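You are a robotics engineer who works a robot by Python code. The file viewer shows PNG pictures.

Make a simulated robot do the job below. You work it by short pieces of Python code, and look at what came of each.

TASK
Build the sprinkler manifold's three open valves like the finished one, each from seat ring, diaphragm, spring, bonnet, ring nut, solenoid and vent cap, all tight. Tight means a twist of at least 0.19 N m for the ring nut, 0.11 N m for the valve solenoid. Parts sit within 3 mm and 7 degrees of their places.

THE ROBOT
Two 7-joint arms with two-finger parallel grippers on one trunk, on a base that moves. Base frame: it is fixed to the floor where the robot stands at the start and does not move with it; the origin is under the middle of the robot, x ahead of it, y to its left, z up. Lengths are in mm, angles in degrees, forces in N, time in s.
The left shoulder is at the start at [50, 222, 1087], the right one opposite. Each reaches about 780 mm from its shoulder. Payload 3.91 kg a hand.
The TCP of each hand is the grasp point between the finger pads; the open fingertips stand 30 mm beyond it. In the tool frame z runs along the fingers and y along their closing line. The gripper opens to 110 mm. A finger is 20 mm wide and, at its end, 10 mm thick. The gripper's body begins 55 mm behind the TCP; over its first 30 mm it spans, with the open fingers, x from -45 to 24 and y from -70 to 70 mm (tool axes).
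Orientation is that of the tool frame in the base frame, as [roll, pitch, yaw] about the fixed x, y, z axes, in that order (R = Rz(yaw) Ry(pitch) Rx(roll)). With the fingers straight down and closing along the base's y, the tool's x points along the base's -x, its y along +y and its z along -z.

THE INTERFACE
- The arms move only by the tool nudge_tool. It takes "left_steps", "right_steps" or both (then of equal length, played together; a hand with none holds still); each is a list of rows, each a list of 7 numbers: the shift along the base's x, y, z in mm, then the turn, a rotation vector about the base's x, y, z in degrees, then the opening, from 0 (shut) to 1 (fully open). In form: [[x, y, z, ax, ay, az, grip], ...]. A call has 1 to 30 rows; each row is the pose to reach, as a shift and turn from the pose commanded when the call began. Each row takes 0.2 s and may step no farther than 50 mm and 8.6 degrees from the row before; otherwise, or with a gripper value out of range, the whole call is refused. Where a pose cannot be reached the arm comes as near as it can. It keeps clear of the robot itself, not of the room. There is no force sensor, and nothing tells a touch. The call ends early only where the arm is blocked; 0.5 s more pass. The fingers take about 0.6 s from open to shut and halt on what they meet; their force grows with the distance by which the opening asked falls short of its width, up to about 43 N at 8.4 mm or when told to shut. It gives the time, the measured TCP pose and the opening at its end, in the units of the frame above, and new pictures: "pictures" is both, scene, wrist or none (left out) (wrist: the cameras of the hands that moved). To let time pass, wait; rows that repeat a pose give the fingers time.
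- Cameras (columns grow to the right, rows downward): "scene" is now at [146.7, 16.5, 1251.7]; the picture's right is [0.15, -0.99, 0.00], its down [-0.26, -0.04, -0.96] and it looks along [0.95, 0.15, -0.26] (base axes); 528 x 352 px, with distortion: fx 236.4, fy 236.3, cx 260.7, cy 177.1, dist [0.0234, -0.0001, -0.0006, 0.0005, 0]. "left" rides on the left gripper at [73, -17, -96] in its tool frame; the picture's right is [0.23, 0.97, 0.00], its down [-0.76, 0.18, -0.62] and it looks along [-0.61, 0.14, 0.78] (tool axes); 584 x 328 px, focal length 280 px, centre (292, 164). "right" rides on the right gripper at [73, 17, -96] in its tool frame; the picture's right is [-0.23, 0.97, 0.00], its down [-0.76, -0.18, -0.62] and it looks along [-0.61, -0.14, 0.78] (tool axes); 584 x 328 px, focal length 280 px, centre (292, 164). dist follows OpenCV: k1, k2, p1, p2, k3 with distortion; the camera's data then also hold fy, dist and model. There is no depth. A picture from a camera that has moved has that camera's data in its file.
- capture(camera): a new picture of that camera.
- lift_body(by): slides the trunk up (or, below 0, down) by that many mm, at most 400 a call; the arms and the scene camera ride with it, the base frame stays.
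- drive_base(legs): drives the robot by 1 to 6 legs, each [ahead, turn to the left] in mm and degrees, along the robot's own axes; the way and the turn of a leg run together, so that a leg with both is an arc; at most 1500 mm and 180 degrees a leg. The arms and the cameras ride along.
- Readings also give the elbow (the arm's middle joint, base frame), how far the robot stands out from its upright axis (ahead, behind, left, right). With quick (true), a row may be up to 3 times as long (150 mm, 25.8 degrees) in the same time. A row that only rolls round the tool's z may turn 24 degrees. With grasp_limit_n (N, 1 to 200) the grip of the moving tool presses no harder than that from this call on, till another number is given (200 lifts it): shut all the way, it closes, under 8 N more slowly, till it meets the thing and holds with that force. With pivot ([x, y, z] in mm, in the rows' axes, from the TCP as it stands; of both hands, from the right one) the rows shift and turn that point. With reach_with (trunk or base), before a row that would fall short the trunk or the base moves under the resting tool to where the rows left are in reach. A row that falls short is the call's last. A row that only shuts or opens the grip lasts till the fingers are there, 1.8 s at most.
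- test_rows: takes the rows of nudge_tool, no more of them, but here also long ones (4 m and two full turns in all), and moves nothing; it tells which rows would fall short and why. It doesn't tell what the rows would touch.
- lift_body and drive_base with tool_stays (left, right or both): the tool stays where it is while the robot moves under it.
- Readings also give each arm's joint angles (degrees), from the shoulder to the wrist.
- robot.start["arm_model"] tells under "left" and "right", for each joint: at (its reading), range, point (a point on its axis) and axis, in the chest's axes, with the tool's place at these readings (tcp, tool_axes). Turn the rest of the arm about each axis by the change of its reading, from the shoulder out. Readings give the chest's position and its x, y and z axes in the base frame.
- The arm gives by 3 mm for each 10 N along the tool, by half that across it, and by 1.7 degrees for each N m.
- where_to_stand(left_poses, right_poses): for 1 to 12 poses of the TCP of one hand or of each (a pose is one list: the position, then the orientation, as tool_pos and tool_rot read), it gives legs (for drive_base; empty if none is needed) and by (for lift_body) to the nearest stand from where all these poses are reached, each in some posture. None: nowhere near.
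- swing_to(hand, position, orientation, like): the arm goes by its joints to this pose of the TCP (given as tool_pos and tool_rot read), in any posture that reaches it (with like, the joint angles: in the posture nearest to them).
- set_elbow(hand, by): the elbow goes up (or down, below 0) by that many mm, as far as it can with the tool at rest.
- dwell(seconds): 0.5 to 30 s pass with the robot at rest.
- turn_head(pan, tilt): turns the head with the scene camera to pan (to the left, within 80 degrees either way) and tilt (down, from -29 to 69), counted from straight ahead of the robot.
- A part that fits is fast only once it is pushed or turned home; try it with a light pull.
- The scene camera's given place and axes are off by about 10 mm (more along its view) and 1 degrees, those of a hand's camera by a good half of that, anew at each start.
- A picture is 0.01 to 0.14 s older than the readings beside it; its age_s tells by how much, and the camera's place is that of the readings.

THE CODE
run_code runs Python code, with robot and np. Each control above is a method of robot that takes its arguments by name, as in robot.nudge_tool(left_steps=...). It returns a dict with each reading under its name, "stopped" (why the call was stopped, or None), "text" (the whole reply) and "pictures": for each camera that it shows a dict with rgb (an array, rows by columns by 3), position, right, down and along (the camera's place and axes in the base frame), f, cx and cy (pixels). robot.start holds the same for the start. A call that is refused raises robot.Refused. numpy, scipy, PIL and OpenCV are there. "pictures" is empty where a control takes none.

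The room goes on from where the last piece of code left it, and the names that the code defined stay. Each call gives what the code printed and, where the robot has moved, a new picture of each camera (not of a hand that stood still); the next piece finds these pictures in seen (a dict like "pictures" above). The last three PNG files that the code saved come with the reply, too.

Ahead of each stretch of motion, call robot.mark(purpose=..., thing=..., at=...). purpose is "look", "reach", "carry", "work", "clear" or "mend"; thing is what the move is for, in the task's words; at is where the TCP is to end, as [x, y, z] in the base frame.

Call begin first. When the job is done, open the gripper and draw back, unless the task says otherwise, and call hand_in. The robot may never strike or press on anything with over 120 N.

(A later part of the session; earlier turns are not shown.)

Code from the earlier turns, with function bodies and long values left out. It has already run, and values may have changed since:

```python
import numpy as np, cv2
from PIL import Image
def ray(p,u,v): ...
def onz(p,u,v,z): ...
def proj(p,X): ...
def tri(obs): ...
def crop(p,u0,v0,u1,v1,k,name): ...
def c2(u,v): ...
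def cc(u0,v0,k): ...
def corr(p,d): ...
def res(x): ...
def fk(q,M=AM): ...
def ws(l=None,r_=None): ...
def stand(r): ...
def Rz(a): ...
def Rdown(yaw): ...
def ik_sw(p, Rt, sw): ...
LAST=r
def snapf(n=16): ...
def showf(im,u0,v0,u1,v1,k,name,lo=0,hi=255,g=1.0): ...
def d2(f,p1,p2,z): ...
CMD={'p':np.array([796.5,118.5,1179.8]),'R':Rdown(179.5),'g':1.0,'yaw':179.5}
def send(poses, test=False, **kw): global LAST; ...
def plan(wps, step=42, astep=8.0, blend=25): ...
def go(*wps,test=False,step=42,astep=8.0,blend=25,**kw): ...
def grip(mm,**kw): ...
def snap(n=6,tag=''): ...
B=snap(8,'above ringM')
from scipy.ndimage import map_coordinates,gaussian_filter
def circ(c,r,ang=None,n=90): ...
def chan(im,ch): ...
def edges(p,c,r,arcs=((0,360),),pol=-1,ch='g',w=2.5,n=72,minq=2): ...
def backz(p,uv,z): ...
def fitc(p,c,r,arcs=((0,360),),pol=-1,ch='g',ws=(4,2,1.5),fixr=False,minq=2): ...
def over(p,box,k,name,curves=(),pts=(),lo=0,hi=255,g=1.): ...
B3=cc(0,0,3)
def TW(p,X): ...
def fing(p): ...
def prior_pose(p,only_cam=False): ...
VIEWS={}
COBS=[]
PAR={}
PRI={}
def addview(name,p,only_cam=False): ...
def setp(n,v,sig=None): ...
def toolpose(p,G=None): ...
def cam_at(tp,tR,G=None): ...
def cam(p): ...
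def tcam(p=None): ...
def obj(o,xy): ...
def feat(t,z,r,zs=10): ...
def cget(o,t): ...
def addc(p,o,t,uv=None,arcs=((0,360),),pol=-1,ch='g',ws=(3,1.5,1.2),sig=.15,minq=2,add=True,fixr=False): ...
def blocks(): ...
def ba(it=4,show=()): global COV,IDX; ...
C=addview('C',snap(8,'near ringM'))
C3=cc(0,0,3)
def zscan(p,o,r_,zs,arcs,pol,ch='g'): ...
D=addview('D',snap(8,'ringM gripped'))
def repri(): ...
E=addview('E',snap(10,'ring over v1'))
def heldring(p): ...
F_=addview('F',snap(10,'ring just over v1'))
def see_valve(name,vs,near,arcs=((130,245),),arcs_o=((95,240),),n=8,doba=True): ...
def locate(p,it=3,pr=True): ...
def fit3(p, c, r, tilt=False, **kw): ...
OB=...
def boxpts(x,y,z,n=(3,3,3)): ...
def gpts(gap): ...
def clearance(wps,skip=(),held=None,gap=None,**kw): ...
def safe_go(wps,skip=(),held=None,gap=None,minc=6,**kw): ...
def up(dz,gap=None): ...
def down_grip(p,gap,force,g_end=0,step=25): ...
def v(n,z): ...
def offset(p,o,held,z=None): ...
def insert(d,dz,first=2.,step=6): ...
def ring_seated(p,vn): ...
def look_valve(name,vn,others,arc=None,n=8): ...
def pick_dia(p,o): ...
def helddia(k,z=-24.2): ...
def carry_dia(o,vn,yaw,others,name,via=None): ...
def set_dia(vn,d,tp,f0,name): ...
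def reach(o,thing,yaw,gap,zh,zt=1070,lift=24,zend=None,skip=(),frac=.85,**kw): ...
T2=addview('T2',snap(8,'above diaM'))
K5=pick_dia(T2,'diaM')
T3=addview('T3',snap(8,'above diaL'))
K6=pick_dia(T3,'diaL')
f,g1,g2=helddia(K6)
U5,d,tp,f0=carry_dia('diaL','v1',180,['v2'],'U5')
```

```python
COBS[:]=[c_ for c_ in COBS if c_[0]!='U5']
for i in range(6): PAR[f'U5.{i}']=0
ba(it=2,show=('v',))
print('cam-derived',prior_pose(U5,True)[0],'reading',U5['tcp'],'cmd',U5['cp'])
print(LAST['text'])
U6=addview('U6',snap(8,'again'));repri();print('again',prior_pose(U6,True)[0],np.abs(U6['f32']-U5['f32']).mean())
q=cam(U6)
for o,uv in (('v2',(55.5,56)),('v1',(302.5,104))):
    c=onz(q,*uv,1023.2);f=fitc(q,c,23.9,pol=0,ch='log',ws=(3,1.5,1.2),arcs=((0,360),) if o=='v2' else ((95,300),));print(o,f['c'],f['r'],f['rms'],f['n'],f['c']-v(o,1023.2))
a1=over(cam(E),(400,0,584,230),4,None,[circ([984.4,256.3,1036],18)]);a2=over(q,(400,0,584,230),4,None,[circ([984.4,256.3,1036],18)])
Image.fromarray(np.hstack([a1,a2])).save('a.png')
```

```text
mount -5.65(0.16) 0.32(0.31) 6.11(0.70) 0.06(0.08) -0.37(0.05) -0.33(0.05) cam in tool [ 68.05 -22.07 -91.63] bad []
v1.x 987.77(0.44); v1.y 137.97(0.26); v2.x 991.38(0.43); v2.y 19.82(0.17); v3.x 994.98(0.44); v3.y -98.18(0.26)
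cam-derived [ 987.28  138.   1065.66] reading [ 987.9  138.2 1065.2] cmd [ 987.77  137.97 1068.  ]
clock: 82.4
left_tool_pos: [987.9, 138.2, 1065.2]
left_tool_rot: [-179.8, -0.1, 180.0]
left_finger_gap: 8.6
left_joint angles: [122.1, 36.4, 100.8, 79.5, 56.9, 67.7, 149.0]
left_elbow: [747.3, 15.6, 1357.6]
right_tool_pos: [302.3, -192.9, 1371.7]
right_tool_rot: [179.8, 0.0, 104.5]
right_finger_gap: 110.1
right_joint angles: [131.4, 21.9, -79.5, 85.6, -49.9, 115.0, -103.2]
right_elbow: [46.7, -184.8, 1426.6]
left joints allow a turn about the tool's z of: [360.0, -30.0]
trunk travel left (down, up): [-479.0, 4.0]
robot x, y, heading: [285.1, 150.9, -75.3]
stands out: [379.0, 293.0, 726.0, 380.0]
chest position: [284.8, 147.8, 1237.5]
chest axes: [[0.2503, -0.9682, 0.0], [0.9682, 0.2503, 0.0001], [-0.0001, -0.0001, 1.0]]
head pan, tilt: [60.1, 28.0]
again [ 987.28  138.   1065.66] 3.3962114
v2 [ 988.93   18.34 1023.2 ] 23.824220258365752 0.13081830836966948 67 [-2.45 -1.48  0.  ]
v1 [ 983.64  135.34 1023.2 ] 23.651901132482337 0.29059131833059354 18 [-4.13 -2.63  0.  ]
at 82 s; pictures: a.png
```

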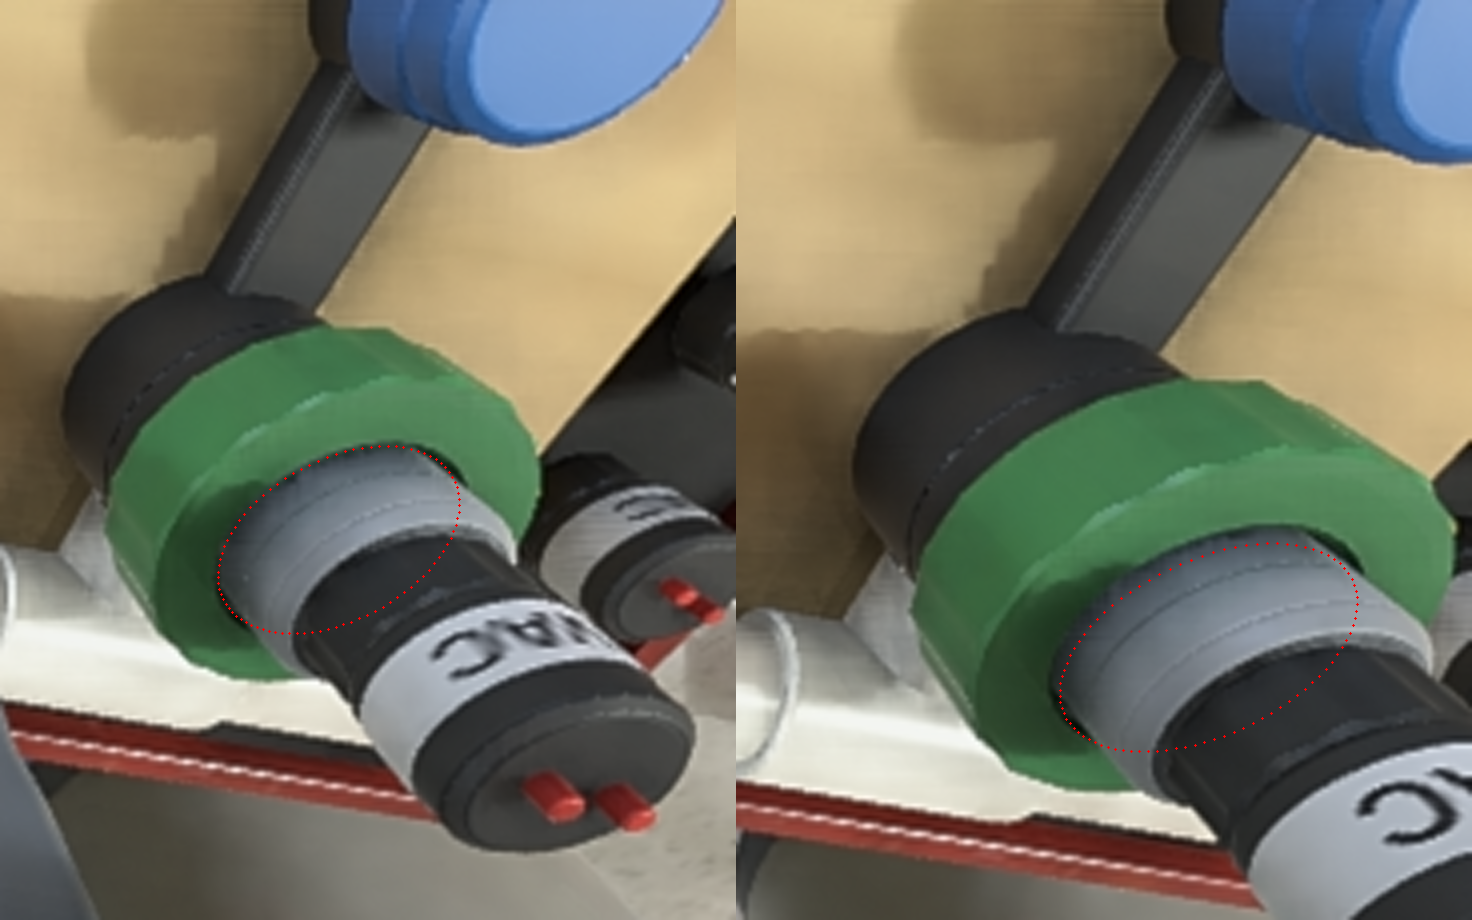

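```python
def loose(p,s_=3.):
    for i in range(3): PRI[f"{p['name']}.{i}"]=(0,s_)
    for i in range(3,6): PRI[f"{p['name']}.{i}"]=(0,.07*s_/.55*.6)
loose(U6)
addc(U6,'v2','Vo',(55.5,56),pol=0,ch='log',ws=(3,1.5,1.2),sig=.25);locate(U6)
addc(U6,'v1','Vo',pol=0,ch='log',ws=(3,1.5,1.2),arcs=((95,300),),sig=.2);locate(U6)
def warp(src,dst,z):
    qs,qd=cam(src),cam(dst);uu,vv=np.meshgrid(np.arange(584),np.arange(328));X=backz(qd,np.c_[uu.ravel(),vv.ravel()].astype(float),z);m=proj(qs,X).astype(np.float32)
    return cv2.remap(src['f32'].astype(np.float32),m[:,0].reshape(328,584),m[:,1].reshape(328,584),cv2.INTER_CUBIC)
w=warp(F_,U6,968)
im=np.vstack([U6['f32'][:230],w[:230],np.dstack([U6['f32'][:230].mean(2),w[:230].mean(2),w[:230].mean(2)])])
showf(im,0,0,584,690,2,'a.png',g=.7)
over(cam(U6),(0,0,400,170),4,'b.png',[circ(*cget('v2','Vo')),circ(v('v2',1027.7),5),circ(v('v2',1015.6),18.7),circ(*cget('v1','Vo'))],g=.6)
```

```text
U6 v2 Vo [ 988.88   18.41 1023.29] r 23.81 rms 0.13 n 67 d [-2.5  -1.42]
 located [ 989.78  139.88 1066.14] minus cmd [ 2.01  1.91 -1.86] rot [-0.12  0.19 -0.01] view corr [2.19 1.78 0.71]
U6 v1 Vo [ 988.19  137.98 1023.29] r 23.96 rms 0.13 n 37 d [0.42 0.01]
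 located [ 989.46  139.96 1066.1 ] minus cmd [ 1.69  1.99 -1.9 ] rot [-0.17  0.2   0.13] view corr [1.87 1.86 0.67]
at 82 s; pictures: a.png, b.png
```

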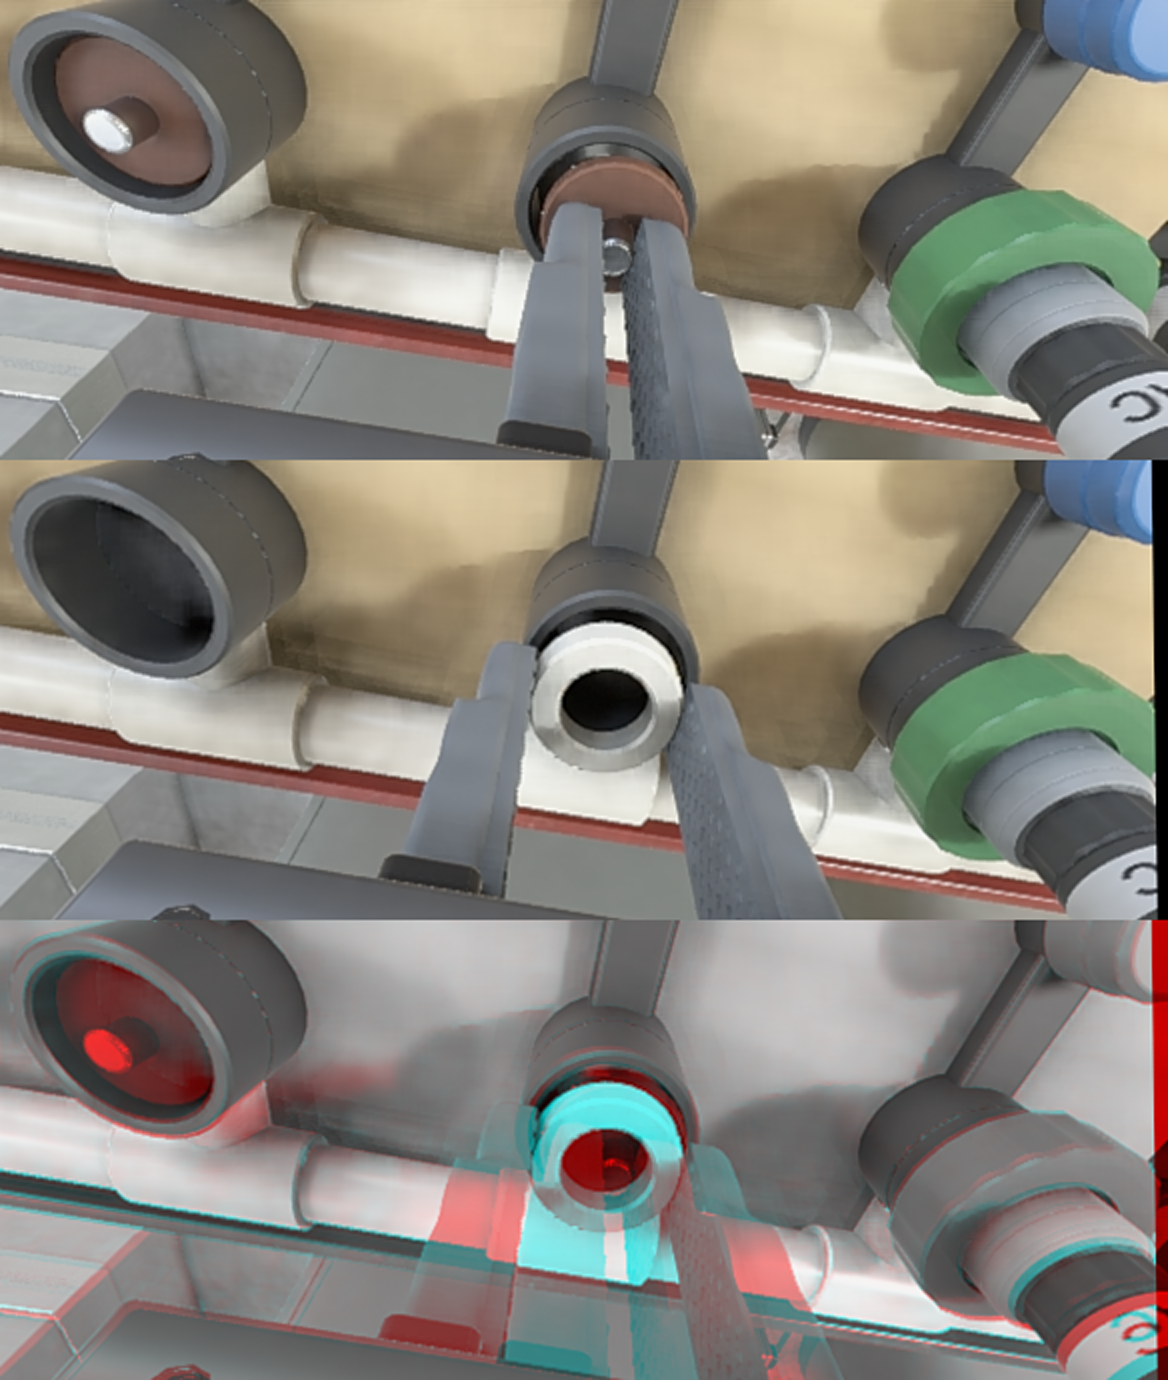

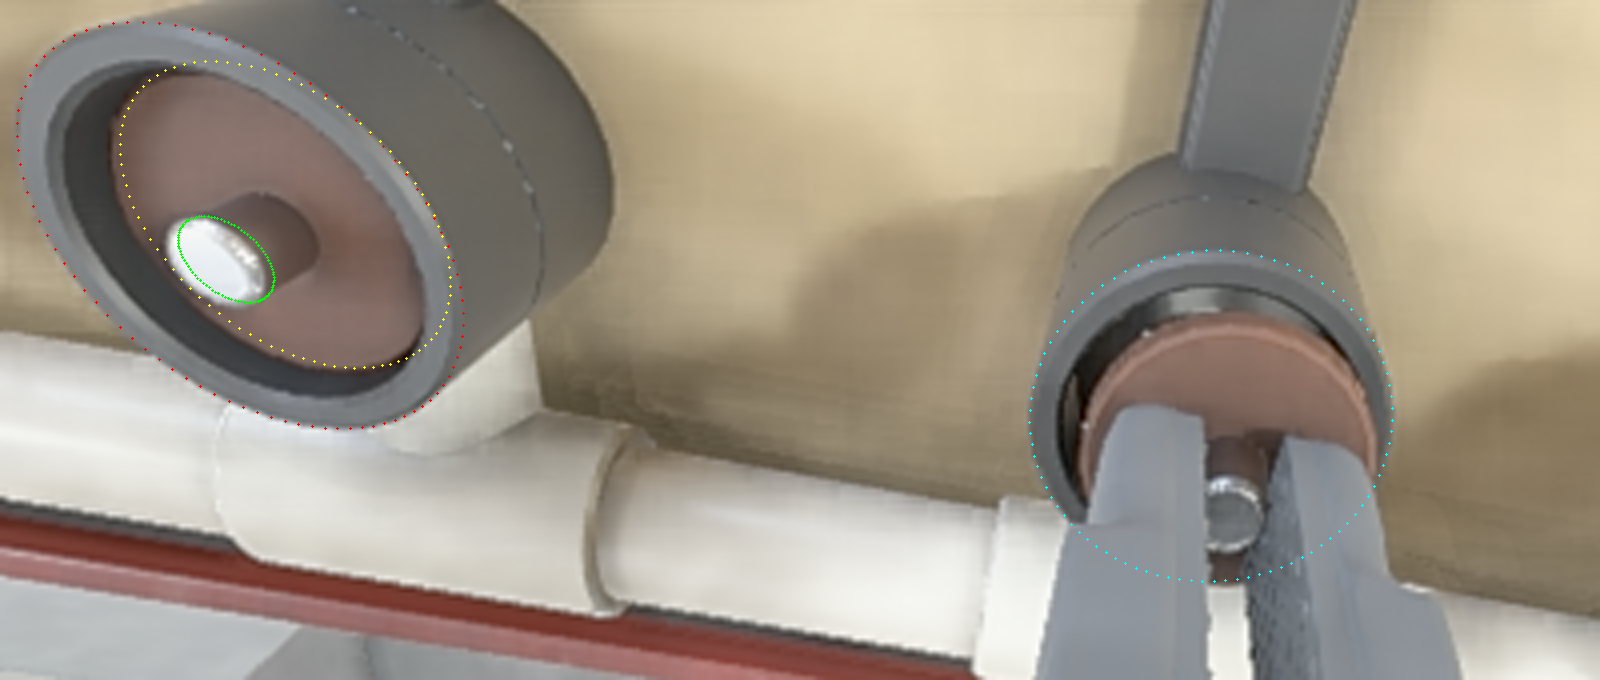

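```python
def repri():
    for n,p in VIEWS.items():
        sg=p.get('sg',.55)
        for i in range(3): PRI[f'{n}.{i}']=(0,sg)
        for i in range(3,6): PRI[f'{n}.{i}']=(0,.07 if sg<.6 else .1)
U6['sg']=1.5
def coarse(p,items,rng_=5.,ch='log'):
    # items: (centre, radius, arcs, polarity); finds the xy shift of the scene that fits best, and puts it into the view's pose
    q=cam(p);I=gaussian_filter(chan(p['f32'],ch),.5);Xo=[];Xi=[];S_=[]
    for c,r_,arcs,pol in items:
        ang=np.concatenate([np.arange(a,b,5.) for a,b in arcs]);Xo.append(circ(c,r_+.4,ang));Xi.append(circ(c,r_-.4,ang));S_.append(np.full(len(ang),pol))
    Xo,Xi,S_=np.vstack(Xo),np.vstack(Xi),np.concatenate(S_);best=(-1e9,0,0)
    for dx in np.arange(-rng_,rng_+.01,.25):
        for dy in np.arange(-rng_,rng_+.01,.25):
            a,b=proj(q,Xo+[dx,dy,0]),proj(q,Xi+[dx,dy,0])
            g=map_coordinates(I,[a[:,1],a[:,0]],order=1,mode='nearest')-map_coordinates(I,[b[:,1],b[:,0]],order=1,mode='nearest')
            sc=np.where(S_==0,np.minimum(np.abs(g),15),np.clip(g*S_,-15,15)).mean()
            if sc>best[0]: best=(sc,dx,dy)
    PAR[p['name']+'.0']-=best[1];PAR[p['name']+'.1']-=best[2];print('coarse',np.round(best,2))
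def look_valve(name,vn,others,arc=(100,238),n=8,inner=True):
    p=addview(name,snap(n,name));p['sg']=1.0;repri()
    a0=CMD['yaw']-180;A_=((arc[0]+a0,arc[1]+a0),)
    items=[(*cget(o,'Vo'),((0,360),),0) for o in others]+[(*cget(vn,'Vo'),A_,0)]*2
    if inner: items+=[(*cget(o,'Vi'),((0,360),),1) for o in others]+[(*cget(vn,'Vi'),((140+a0,245+a0),),1)]*2
    coarse(p,items)
    for o in others: addc(p,o,'Vo',pol=0,ch='log',ws=(2,1.5,1.2),sig=.3,fixr=True)
    if others: locate(p,pr=False)
    addc(p,vn,'Vo',pol=0,ch='log',ws=(1.8,1.2),arcs=A_,sig=.2,fixr=True);locate(p)
    return p
r=send([(CMD['p']+[-1.2,-1.5,-.5],CMD['R'],0)],pictures='wrist')
U7=look_valve('U7','v1',['v2'],arc=(85,255));d,tp=offset(U7,'v1',[0,.2,-38])
over(cam(U7),(240,40,380,170),8,'b.png',[circ(*cget('v1','Vi')),circ(*cget('v1','Vo'))],g=.6)
```

```text
t 82.8 cmd [ 986.57  136.47 1067.5 ] err [ 0.93  0.03 -1.1 ] [-0.2  0.   0. ] gap 8.6 q [122, 36, 101, 80, 57, 68, 149] chest z 1237.5 stopped None
coarse [11.48 -1.5  -2.  ]
U7 v2 Vo [ 991.77   19.6  1023.29] r 23.89 rms 0.15 n 69 d [ 0.38 -0.22]
U7 v1 Vo [ 988.05  137.71 1023.29] r 23.89 rms 0.19 n 30 d [ 0.28 -0.26]
 located [ 987.81  138.3  1066.8 ] minus cmd [ 1.24  1.83 -0.7 ] rot [-0.14  0.02  0.11] view corr [0.84 2.09 0.11]
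tool [ 987.81  138.3  1066.8 ] minus cmd [ 1.24  1.83 -0.7 ] held at [ 987.79  138.41 1028.8 ] to go [-0.03 -0.44] tilt [-0.14  0.02  0.11]
at 83 s; pictures: scene, b.png
```

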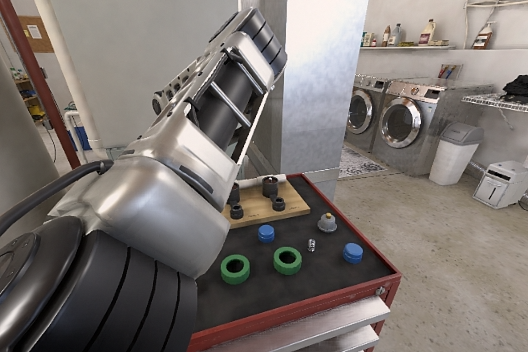

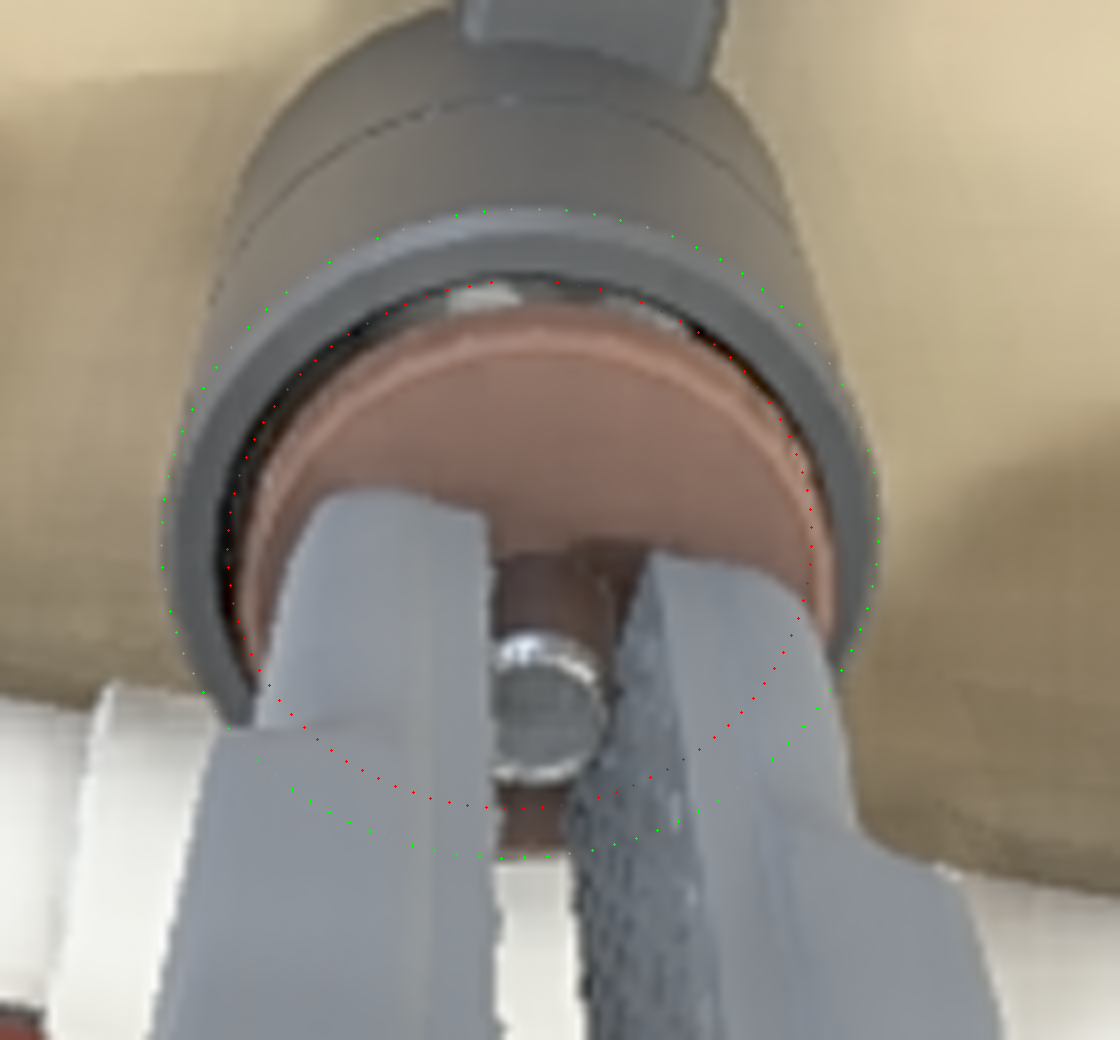

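```python
f0=helddia(U7)[0]
U8=set_dia('v1',d,tp-[0,0,.8],f0,'U8')
# spring shape from earlier views
a1=over(cam(C),(150,40,230,115),10,None);a2=over(cam(T3),(350,115,430,190),10,None)
Image.fromarray(np.hstack([a1,a2])).save('c.png')
```

```text
pin [ -0.18  -0.31 -24.2 ] 4.789276357688054 disc far [ -0.54   1.13 -36.  ] 5 disc near [ -1.35   0.47 -39.2 ] 23
t 83.9 cmd [ 986.54  136.1  1056.  ] err [ 1.76 -0.    0.8 ] [-0.2  0.   0. ] gap 8.6 q [122, 37, 102, 80, 57, 66, 149] chest z 1237.4 stopped None
pin [ -0.1  -0.6 -24.2] 5.027795974515786 disc far [ -0.42   1.86 -36.  ] 4 disc near [  1.34   0.98 -39.2 ] 19
t 84.5 cmd [ 986.54  136.1  1056.  ] err [ 1.66 -0.    0.8 ] [-0.2  0.   0. ] gap 25.7 q [122, 37, 102, 80, 57, 66, 149] chest z 1237.4 stopped None
U8 v1 Vo [ 987.28  136.24 1023.29] r 23.89 rms 0.21 n 23 d [-0.49 -1.73]
 located [ 987.6   137.47 1056.38] minus cmd [1.06 1.37 0.38] rot [-0.25  0.05 -0.02] view corr [0.5 1.6 0. ]
disc far edge z [(1015.6, 7.9)] pin [   0.06    0.54 1026.5 ]
at 85 s; pictures: scene, left, a.png, b.png, c.png
```

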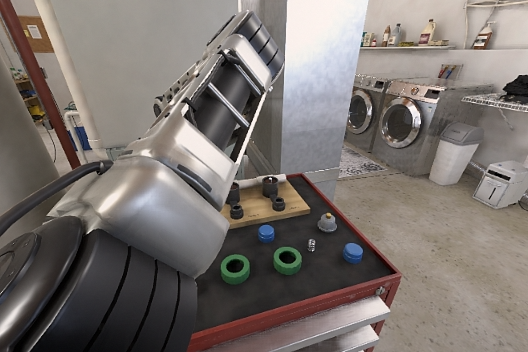

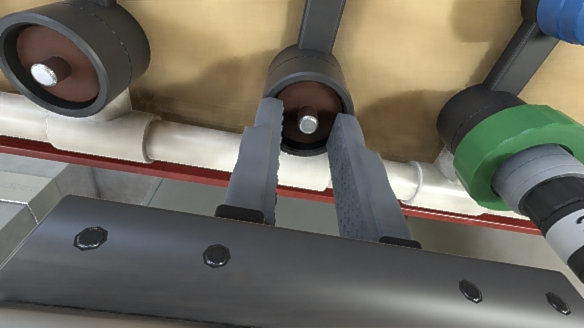

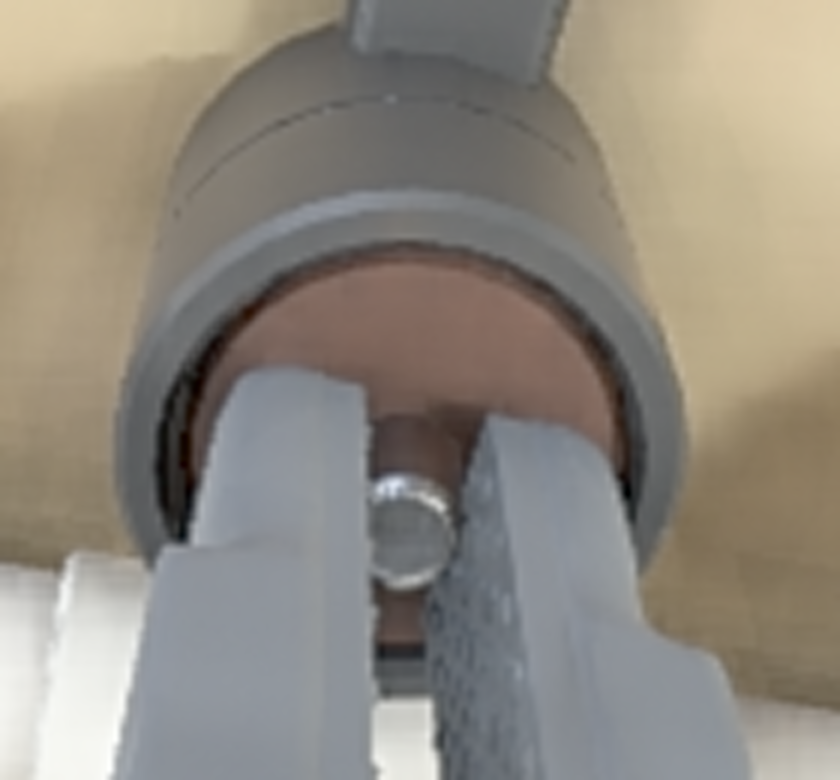

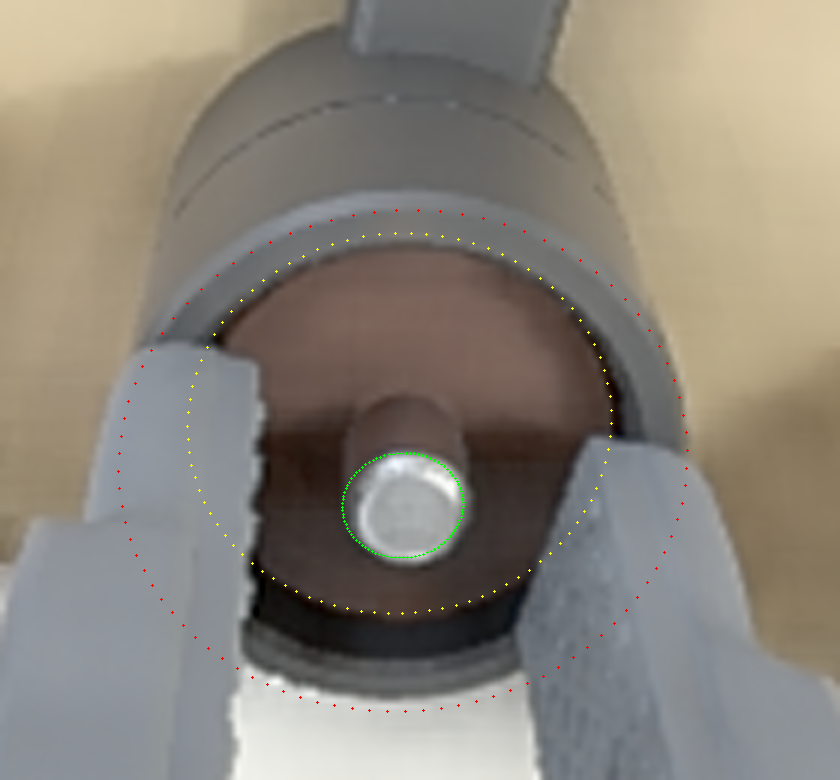

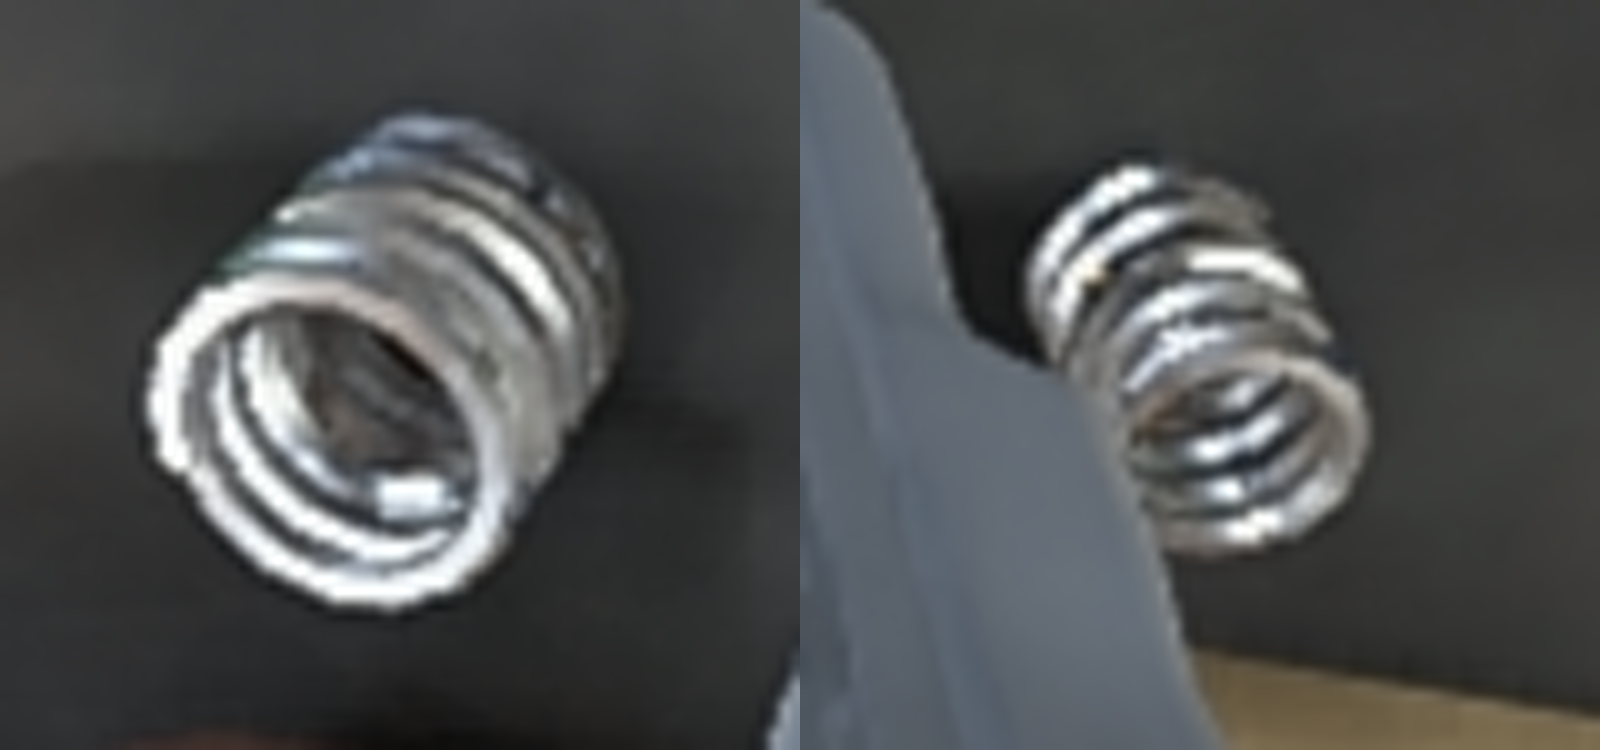

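```python
COBS[:]=[c_ for c_ in COBS if c_[0] not in ('U8','U4')]
OB['v1'][3]=1029
feat('spt',983,8.2);feat('spb',959.3,8.2)
def farside(p,xy,half):
    c=cam(p)['position'];a=np.degrees(np.arctan2(xy[1]-c[1],xy[0]-c[0]));return ((a-half,a+half),)
def nearside(p,xy,half): (a,b),=farside(p,xy,half);return ((a+180,b+180),)
print(tri([(cam(C),150+33.2-.5,40+44-.5),(cam(T3),100+713/3,82/3),(cam(B),*B3(634,132)),(cam(D),163.5,99.5)]))
X,_=tri([(cam(C),150+33.2-.5,40+44-.5),(cam(T3),100+713/3,82/3),(cam(B),*B3(634,132)),(cam(D),163.5,99.5)])
obj('sprM',X[:2]);setp('spt.z',X[2],10)
XL=onz(cam(C),*C3(843,598),X[2]);print(XL);obj('sprL',XL[:2])
for o,ps_ in (('sprM',(B,C,D,T3)),('sprL',(B,C,T3))):
    for p in ps_:
        xy=cget(o,'spt')[0]
        addc(p,o,'spt',arcs=farside(p,xy,85),ws=(2,1.5),sig=.4,ch='log');addc(p,o,'spb',arcs=nearside(p,xy,70),ws=(2.5,1.5),sig=.6,ch='log',fixr=True)
ba(it=3,show=('sp',))
ims=[]
for p,o in ((C,'sprM'),(D,'sprM'),(T3,'sprM'),(C,'sprL')):
    u=proj(cam(p),v(o,972))[0];u=np.maximum(u,36)
    ims.append(over(cam(p),(u[0]-35,u[1]-35,int(u[0]-35)+70,int(u[1]-35)+70),10,None,[circ(*cget(o,'spt')),circ(cget(o,'spt')[0],6.1),circ(*cget(o,'spb'))]))
Image.fromarray(np.vstack([np.hstack(ims[:2]),np.hstack(ims[2:])])).save('a.png')
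```

```text
(array([784.21, 113.77, 980.69]), [0.2, 0.4, 1.1, 0.6])
[847.12 172.11 980.69]
B sprM spt [784.09 113.74 980.69] r 8.32 rms 0.18 n 34 d [-0.12 -0.03]
B sprM spb [784.76 112.21 959.3 ] r 8.20 rms 0.28 n 19 d [ 0.55 -1.56]
C sprM spt [783.97 113.98 980.69] r 8.35 rms 0.18 n 34 d [-0.24  0.22]
C sprM spb [784.48 113.67 959.3 ] r 8.20 rms 0.12 n 25 d [ 0.27 -0.1 ]
D sprM spt [783.95 114.09 980.69] r 8.25 rms 0.21 n 34 d [-0.26  0.32]
D sprM spb [784.42 113.77 959.3 ] r 8.20 rms 0.08 n 23 d [ 0.21 -0.  ]
T3 sprM spt [784.62 113.2  980.69] r 7.85 rms 0.05 n 34 d [ 0.41 -0.57]
T3 sprM spb [784.56 113.24 959.3 ] r 8.20 rms 0.15 n 15 d [ 0.36 -0.53]
B sprL spt [848.6  172.23 980.69] r 7.90 rms 0.08 n 34 d [1.48 0.12]
B sprL spb [848.53 171.93 959.3 ] r 8.20 rms 0.20 n 26 d [ 1.41 -0.17]
C sprL spt [848.63 172.11 980.69] r 7.81 rms 0.13 n 34 d [1.5 0. ]
C sprL spb [848.35 172.12 959.3 ] r 8.20 rms 0.18 n 28 d [1.23 0.01]
T3 sprL spt [848.4  171.79 980.69] r 7.84 rms 0.20 n 32 d [ 1.27 -0.32]
T3 sprL spb [849.18 171.71 959.3 ] r 8.20 rms 0.27 n 28 d [ 2.05 -0.4 ]
mount -5.70(0.16) 0.38(0.30) 6.11(0.69) 0.09(0.08) -0.35(0.05) -0.32(0.05) cam in tool [ 67.99 -22.11 -91.67] bad [(('B', 'sprM', 'spb'), 30)]
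spt.z 979.61(0.85); spt.r 8.12(0.15); spb.z 958.01(0.94); spb.r 8.07(0.18); sprM.x 784.79(0.39); sprM.y 113.28(0.24); sprL.x 849.24(0.49); sprL.y 172.23(0.29)
at 85 s; pictures: a.png
```

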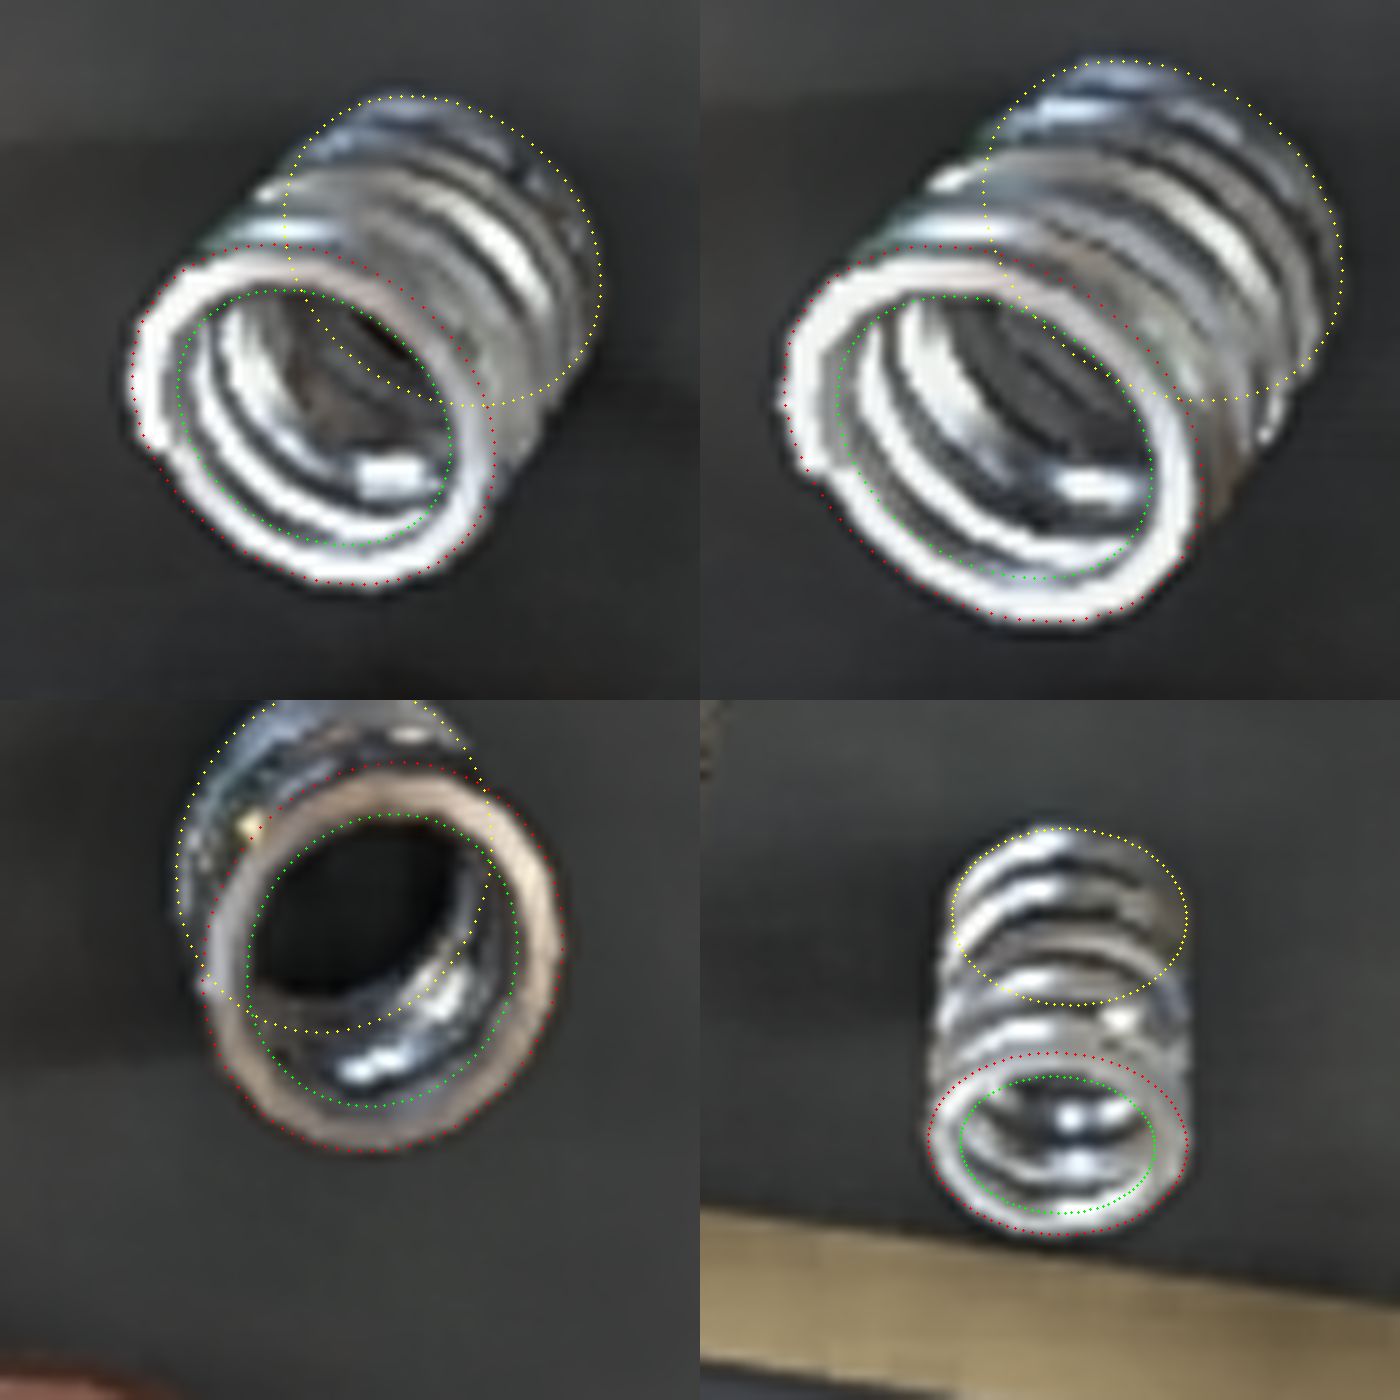

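```python
for o in ('sprL','sprM'): OB[o][:2]=[PAR[o+'.x'],PAR[o+'.y']];OB[o][3]=981
OB['sprR'][3]=981
def look_spring(o,name):
    p=addview(name,snap(8,'above '+o));p['sg']=1.0;repri();new=o+'.x' not in PAR
    obj(o,OB[o][:2]);xy=cget(o,'spt')[0]
    coarse(p,[(xy,8.1,farside(p,xy,90),-1),(xy,6.1,nearside(p,xy,80),1),(cget(o,'spb')[0],8.1,nearside(p,xy,70),-1)],rng_=5 if new else 4)
    if new:
        PAR[o+'.x']-=PAR[name+'.0'];PAR[o+'.y']-=PAR[name+'.1'];PAR[name+'.0']=PAR[name+'.1']=0
    addc(p,o,'spt',arcs=farside(p,xy,85),ws=(2,1.5),sig=.4,ch='log',fixr=True);addc(p,o,'spb',arcs=nearside(p,xy,70),ws=(2,1.5),sig=.6,ch='log',fixr=True);locate(p)
    over(cam(p),(240,50,380,170),7,'a.png',[circ(*cget(o,'spt')),circ(cget(o,'spt')[0],6.1),circ(*cget(o,'spb'))])
    return p,*offset(p,o,[0,.2,-25])
reach('sprL','spring',180,30,1022,zend=999.5,skip=('v1',),frac=.8)
W1,d,tp=look_spring('sprL','W1')
```

```text
clearance [(32.1, 'capL'), (33.3, 'v0'), (36.0, 'n1'), (49.0, 'n0')]
t 86.6 cmd [ 849.24  172.23 1022.  ] err [-0.54 -3.33 -0.2 ] [-0.2 -0.2 -0. ] gap 31.2 q [131, 27, 103, 118, 66, 47, 125] chest z 1237.1 stopped None
coarse [11.49 -1.    0.25]
W1 sprL spt [849.55 172.06 979.61] r 8.12 rms 0.17 n 34 d [ 0.31 -0.17]
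W1 sprL spb [849.93 171.67 958.01] r 8.07 rms 0.23 n 27 d [ 0.69 -0.56]
 located [ 849.34  168.73 1022.47] minus cmd [ 0.1  -3.5   0.47] rot [-0.25 -0.11 -0.06] view corr [ 0.33 -0.1   0.5 ]
tool [ 849.34  168.73 1022.47] minus cmd [ 0.1  -3.5   0.47] held at [849.39 168.82 997.47] to go [-0.15  3.41] tilt [-0.25 -0.11 -0.06]
at 87 s; pictures: scene, left, a.png
```

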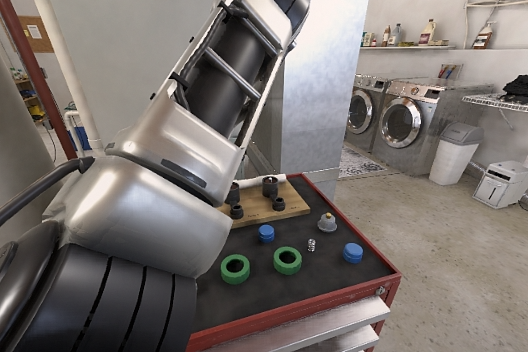

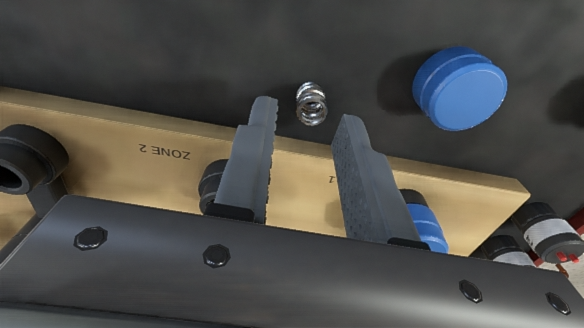

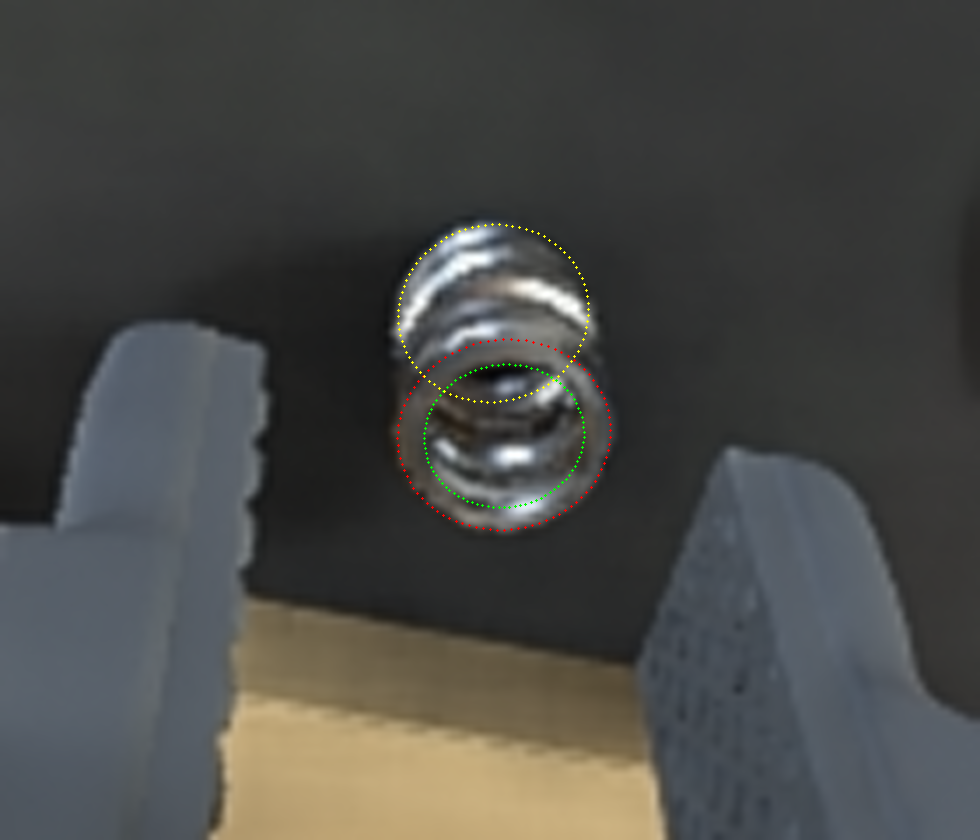

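```python
def heldspring(k,zt=-20.0,x0=0,fit=True):
    q=tcam(k)
    a=fitc(q,[x0,.2,zt],8.1,arcs=((-25,65),),ws=(3,1.5),ch='log',pol=0,fixr=True)
    b=fitc(q,[x0,.2,zt-21.6],8.1,arcs=((135,260),),ws=(3,1.5),ch='log',pol=0,fixr=True)
    print('top',a['c'],a['n'],'bottom',b['c'],b['n']);return a,b
def pick_spring(o,d,tp,p):
    e=tp-p['cp'];tg=v(o,999.5)-np.r_[.75*e[:2],0]
    down_grip(tg,26,10)
    k=snap(8,o+' gripped');a,b=heldspring(k)
    over(tcam(k),(260,70,360,170),9,'a.png',[circ([0,.2,-20],8.1),circ([0,.2,-20],6.1),circ([0,.2,-41.6],8.1)],g=.8)
    return k
K7=pick_spring('sprL',d,tp,W1)
```

```text
t 88.4 cmd [849.16 174.85 999.5 ] err [ 2.14 -1.95  1.  ] [-0.3 -0.1 -0. ] gap 16.9 q [130, 31, 106, 117, 68, 44, 122] chest z 1237.1 stopped None
top [ -1.04   0.33 -20.  ] 16 bottom [ -0.85   0.19 -41.6 ] 24
at 88 s; pictures: scene, left, a.png
```

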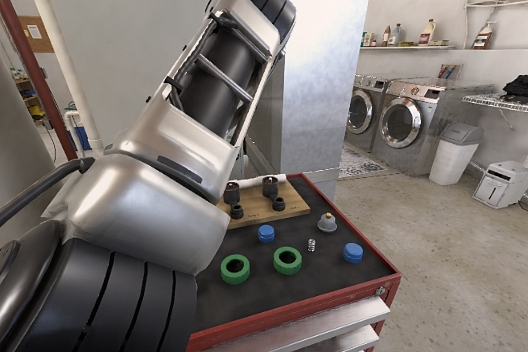

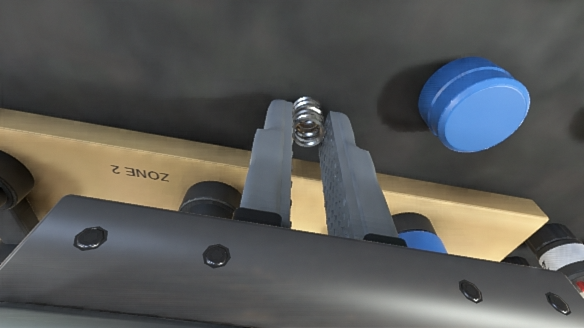

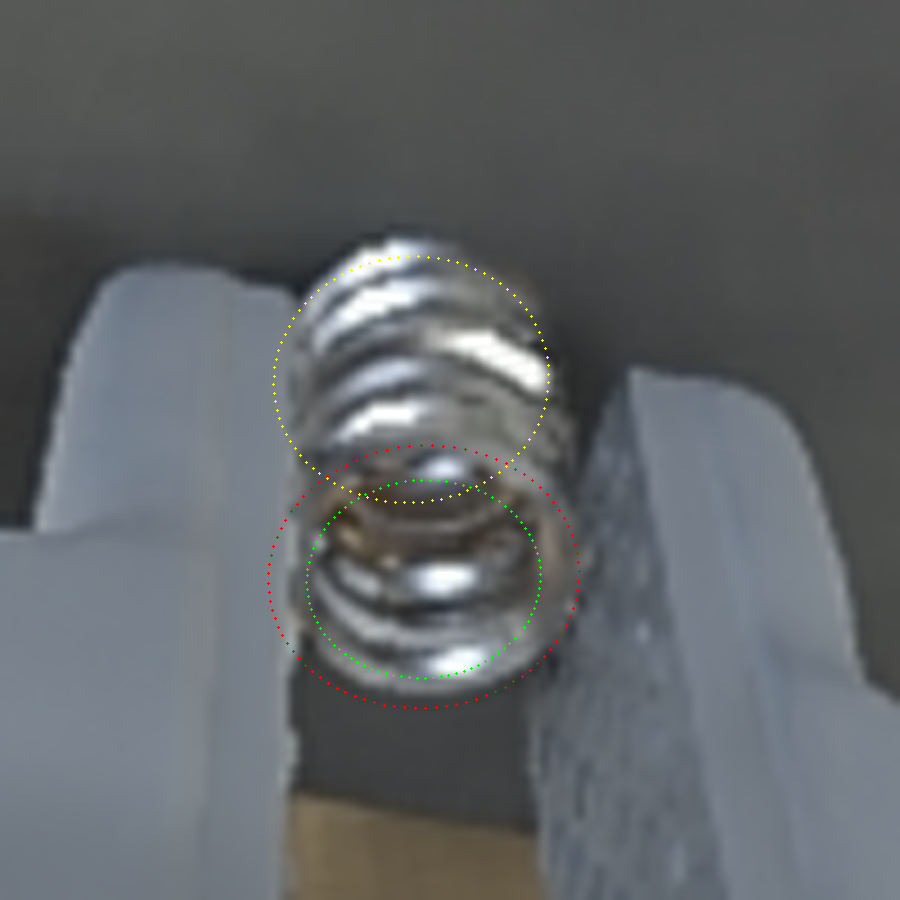

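```python
def carry(o,thing,vn,yaw,zh,zt,held,gap,lift=55,zend=None,off=(0,0),frac=.35,slow=True,skip=()):
    OB.pop(o,None)
    robot.mark(purpose='carry',thing=thing,at=v(vn,zend or zh).tolist())
    of=Rz(yaw-180)@np.array([off[0],off[1],0.])
    p0=CMD['p'];t=v(vn,zt)-of;m=p0+(t-p0)*frac;m[2]=zt-4
    wps=[up(lift),(m,CMD['yaw']+(yaw-CMD['yaw'])*.4,0),(t,yaw,0),(v(vn,zh+3)-of,yaw,0)]
    assert clearance(wps,(vn,)+tuple(skip),held,gap)>=6
    t_=go(*wps,test=True);assert t_.startswith('every row'),t_
    ps,yw=plan(wps);ps+=[(v(vn,zh+1)-of,Rdown(yaw),0),(v(vn,zh)-of,Rdown(yaw),0)]
    r=send(ps,pictures='wrist');CMD['yaw']=yw;return r
def look_spring_over(name,vn,others):
    p=look_valve(name,vn,others,arc=(90,245))
    a,b=heldspring(p)
    over(cam(p),(250,40,370,170),9,'b.png',[circ(*cget(vn,'Vo')),circ(v(vn,1027.7),5),circ(v(vn,1016),5)],g=.6)
    return p,a,b
carry('sprL','spring','v1',180,1076,1100,(9,43),17,zend=1059,off=(-.7,.2))
W2,a,b=look_spring_over('W2','v1',['v2']);d,tp=offset(W2,'v1',[-.7,.2,-42])
```

```text
clearance [(30.7, 'capL'), (31.2, 'n0'), (38.3, 'n1'), (44.3, 'v0')]
t 90.7 cmd [ 988.36  137.66 1076.  ] err [ 1.54  1.04 -0.6 ] [-0.2  0.   0. ] gap 16.8 q [123, 36, 100, 79, 56, 69, 150] chest z 1236.1 stopped None
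coarse [11.87 -2.   -0.75]
W2 v2 Vo [ 991.36   19.7  1023.39] r 23.88 rms 0.16 n 58 d [ 0.12 -0.1 ]
W2 v1 Vo [ 987.84  137.62 1023.39] r 23.88 rms 0.15 n 29 d [ 0.19 -0.24]
 located [ 991.3   138.96 1075.6 ] minus cmd [ 2.94  1.3  -0.4 ] rot [-0.13  0.06  0.05] view corr [1.64 0.86 0.2 ]
top [ -1.28   0.42 -20.  ] 15 bottom [ -1.28   0.54 -41.6 ] 20
tool [ 991.3   138.96 1075.6 ] minus cmd [ 2.94  1.3  -0.4 ] held at [ 990.56  139.06 1033.6 ] to go [-2.9 -1.2] tilt [-0.13  0.06  0.05]
at 91 s; pictures: scene, left, b.png
```

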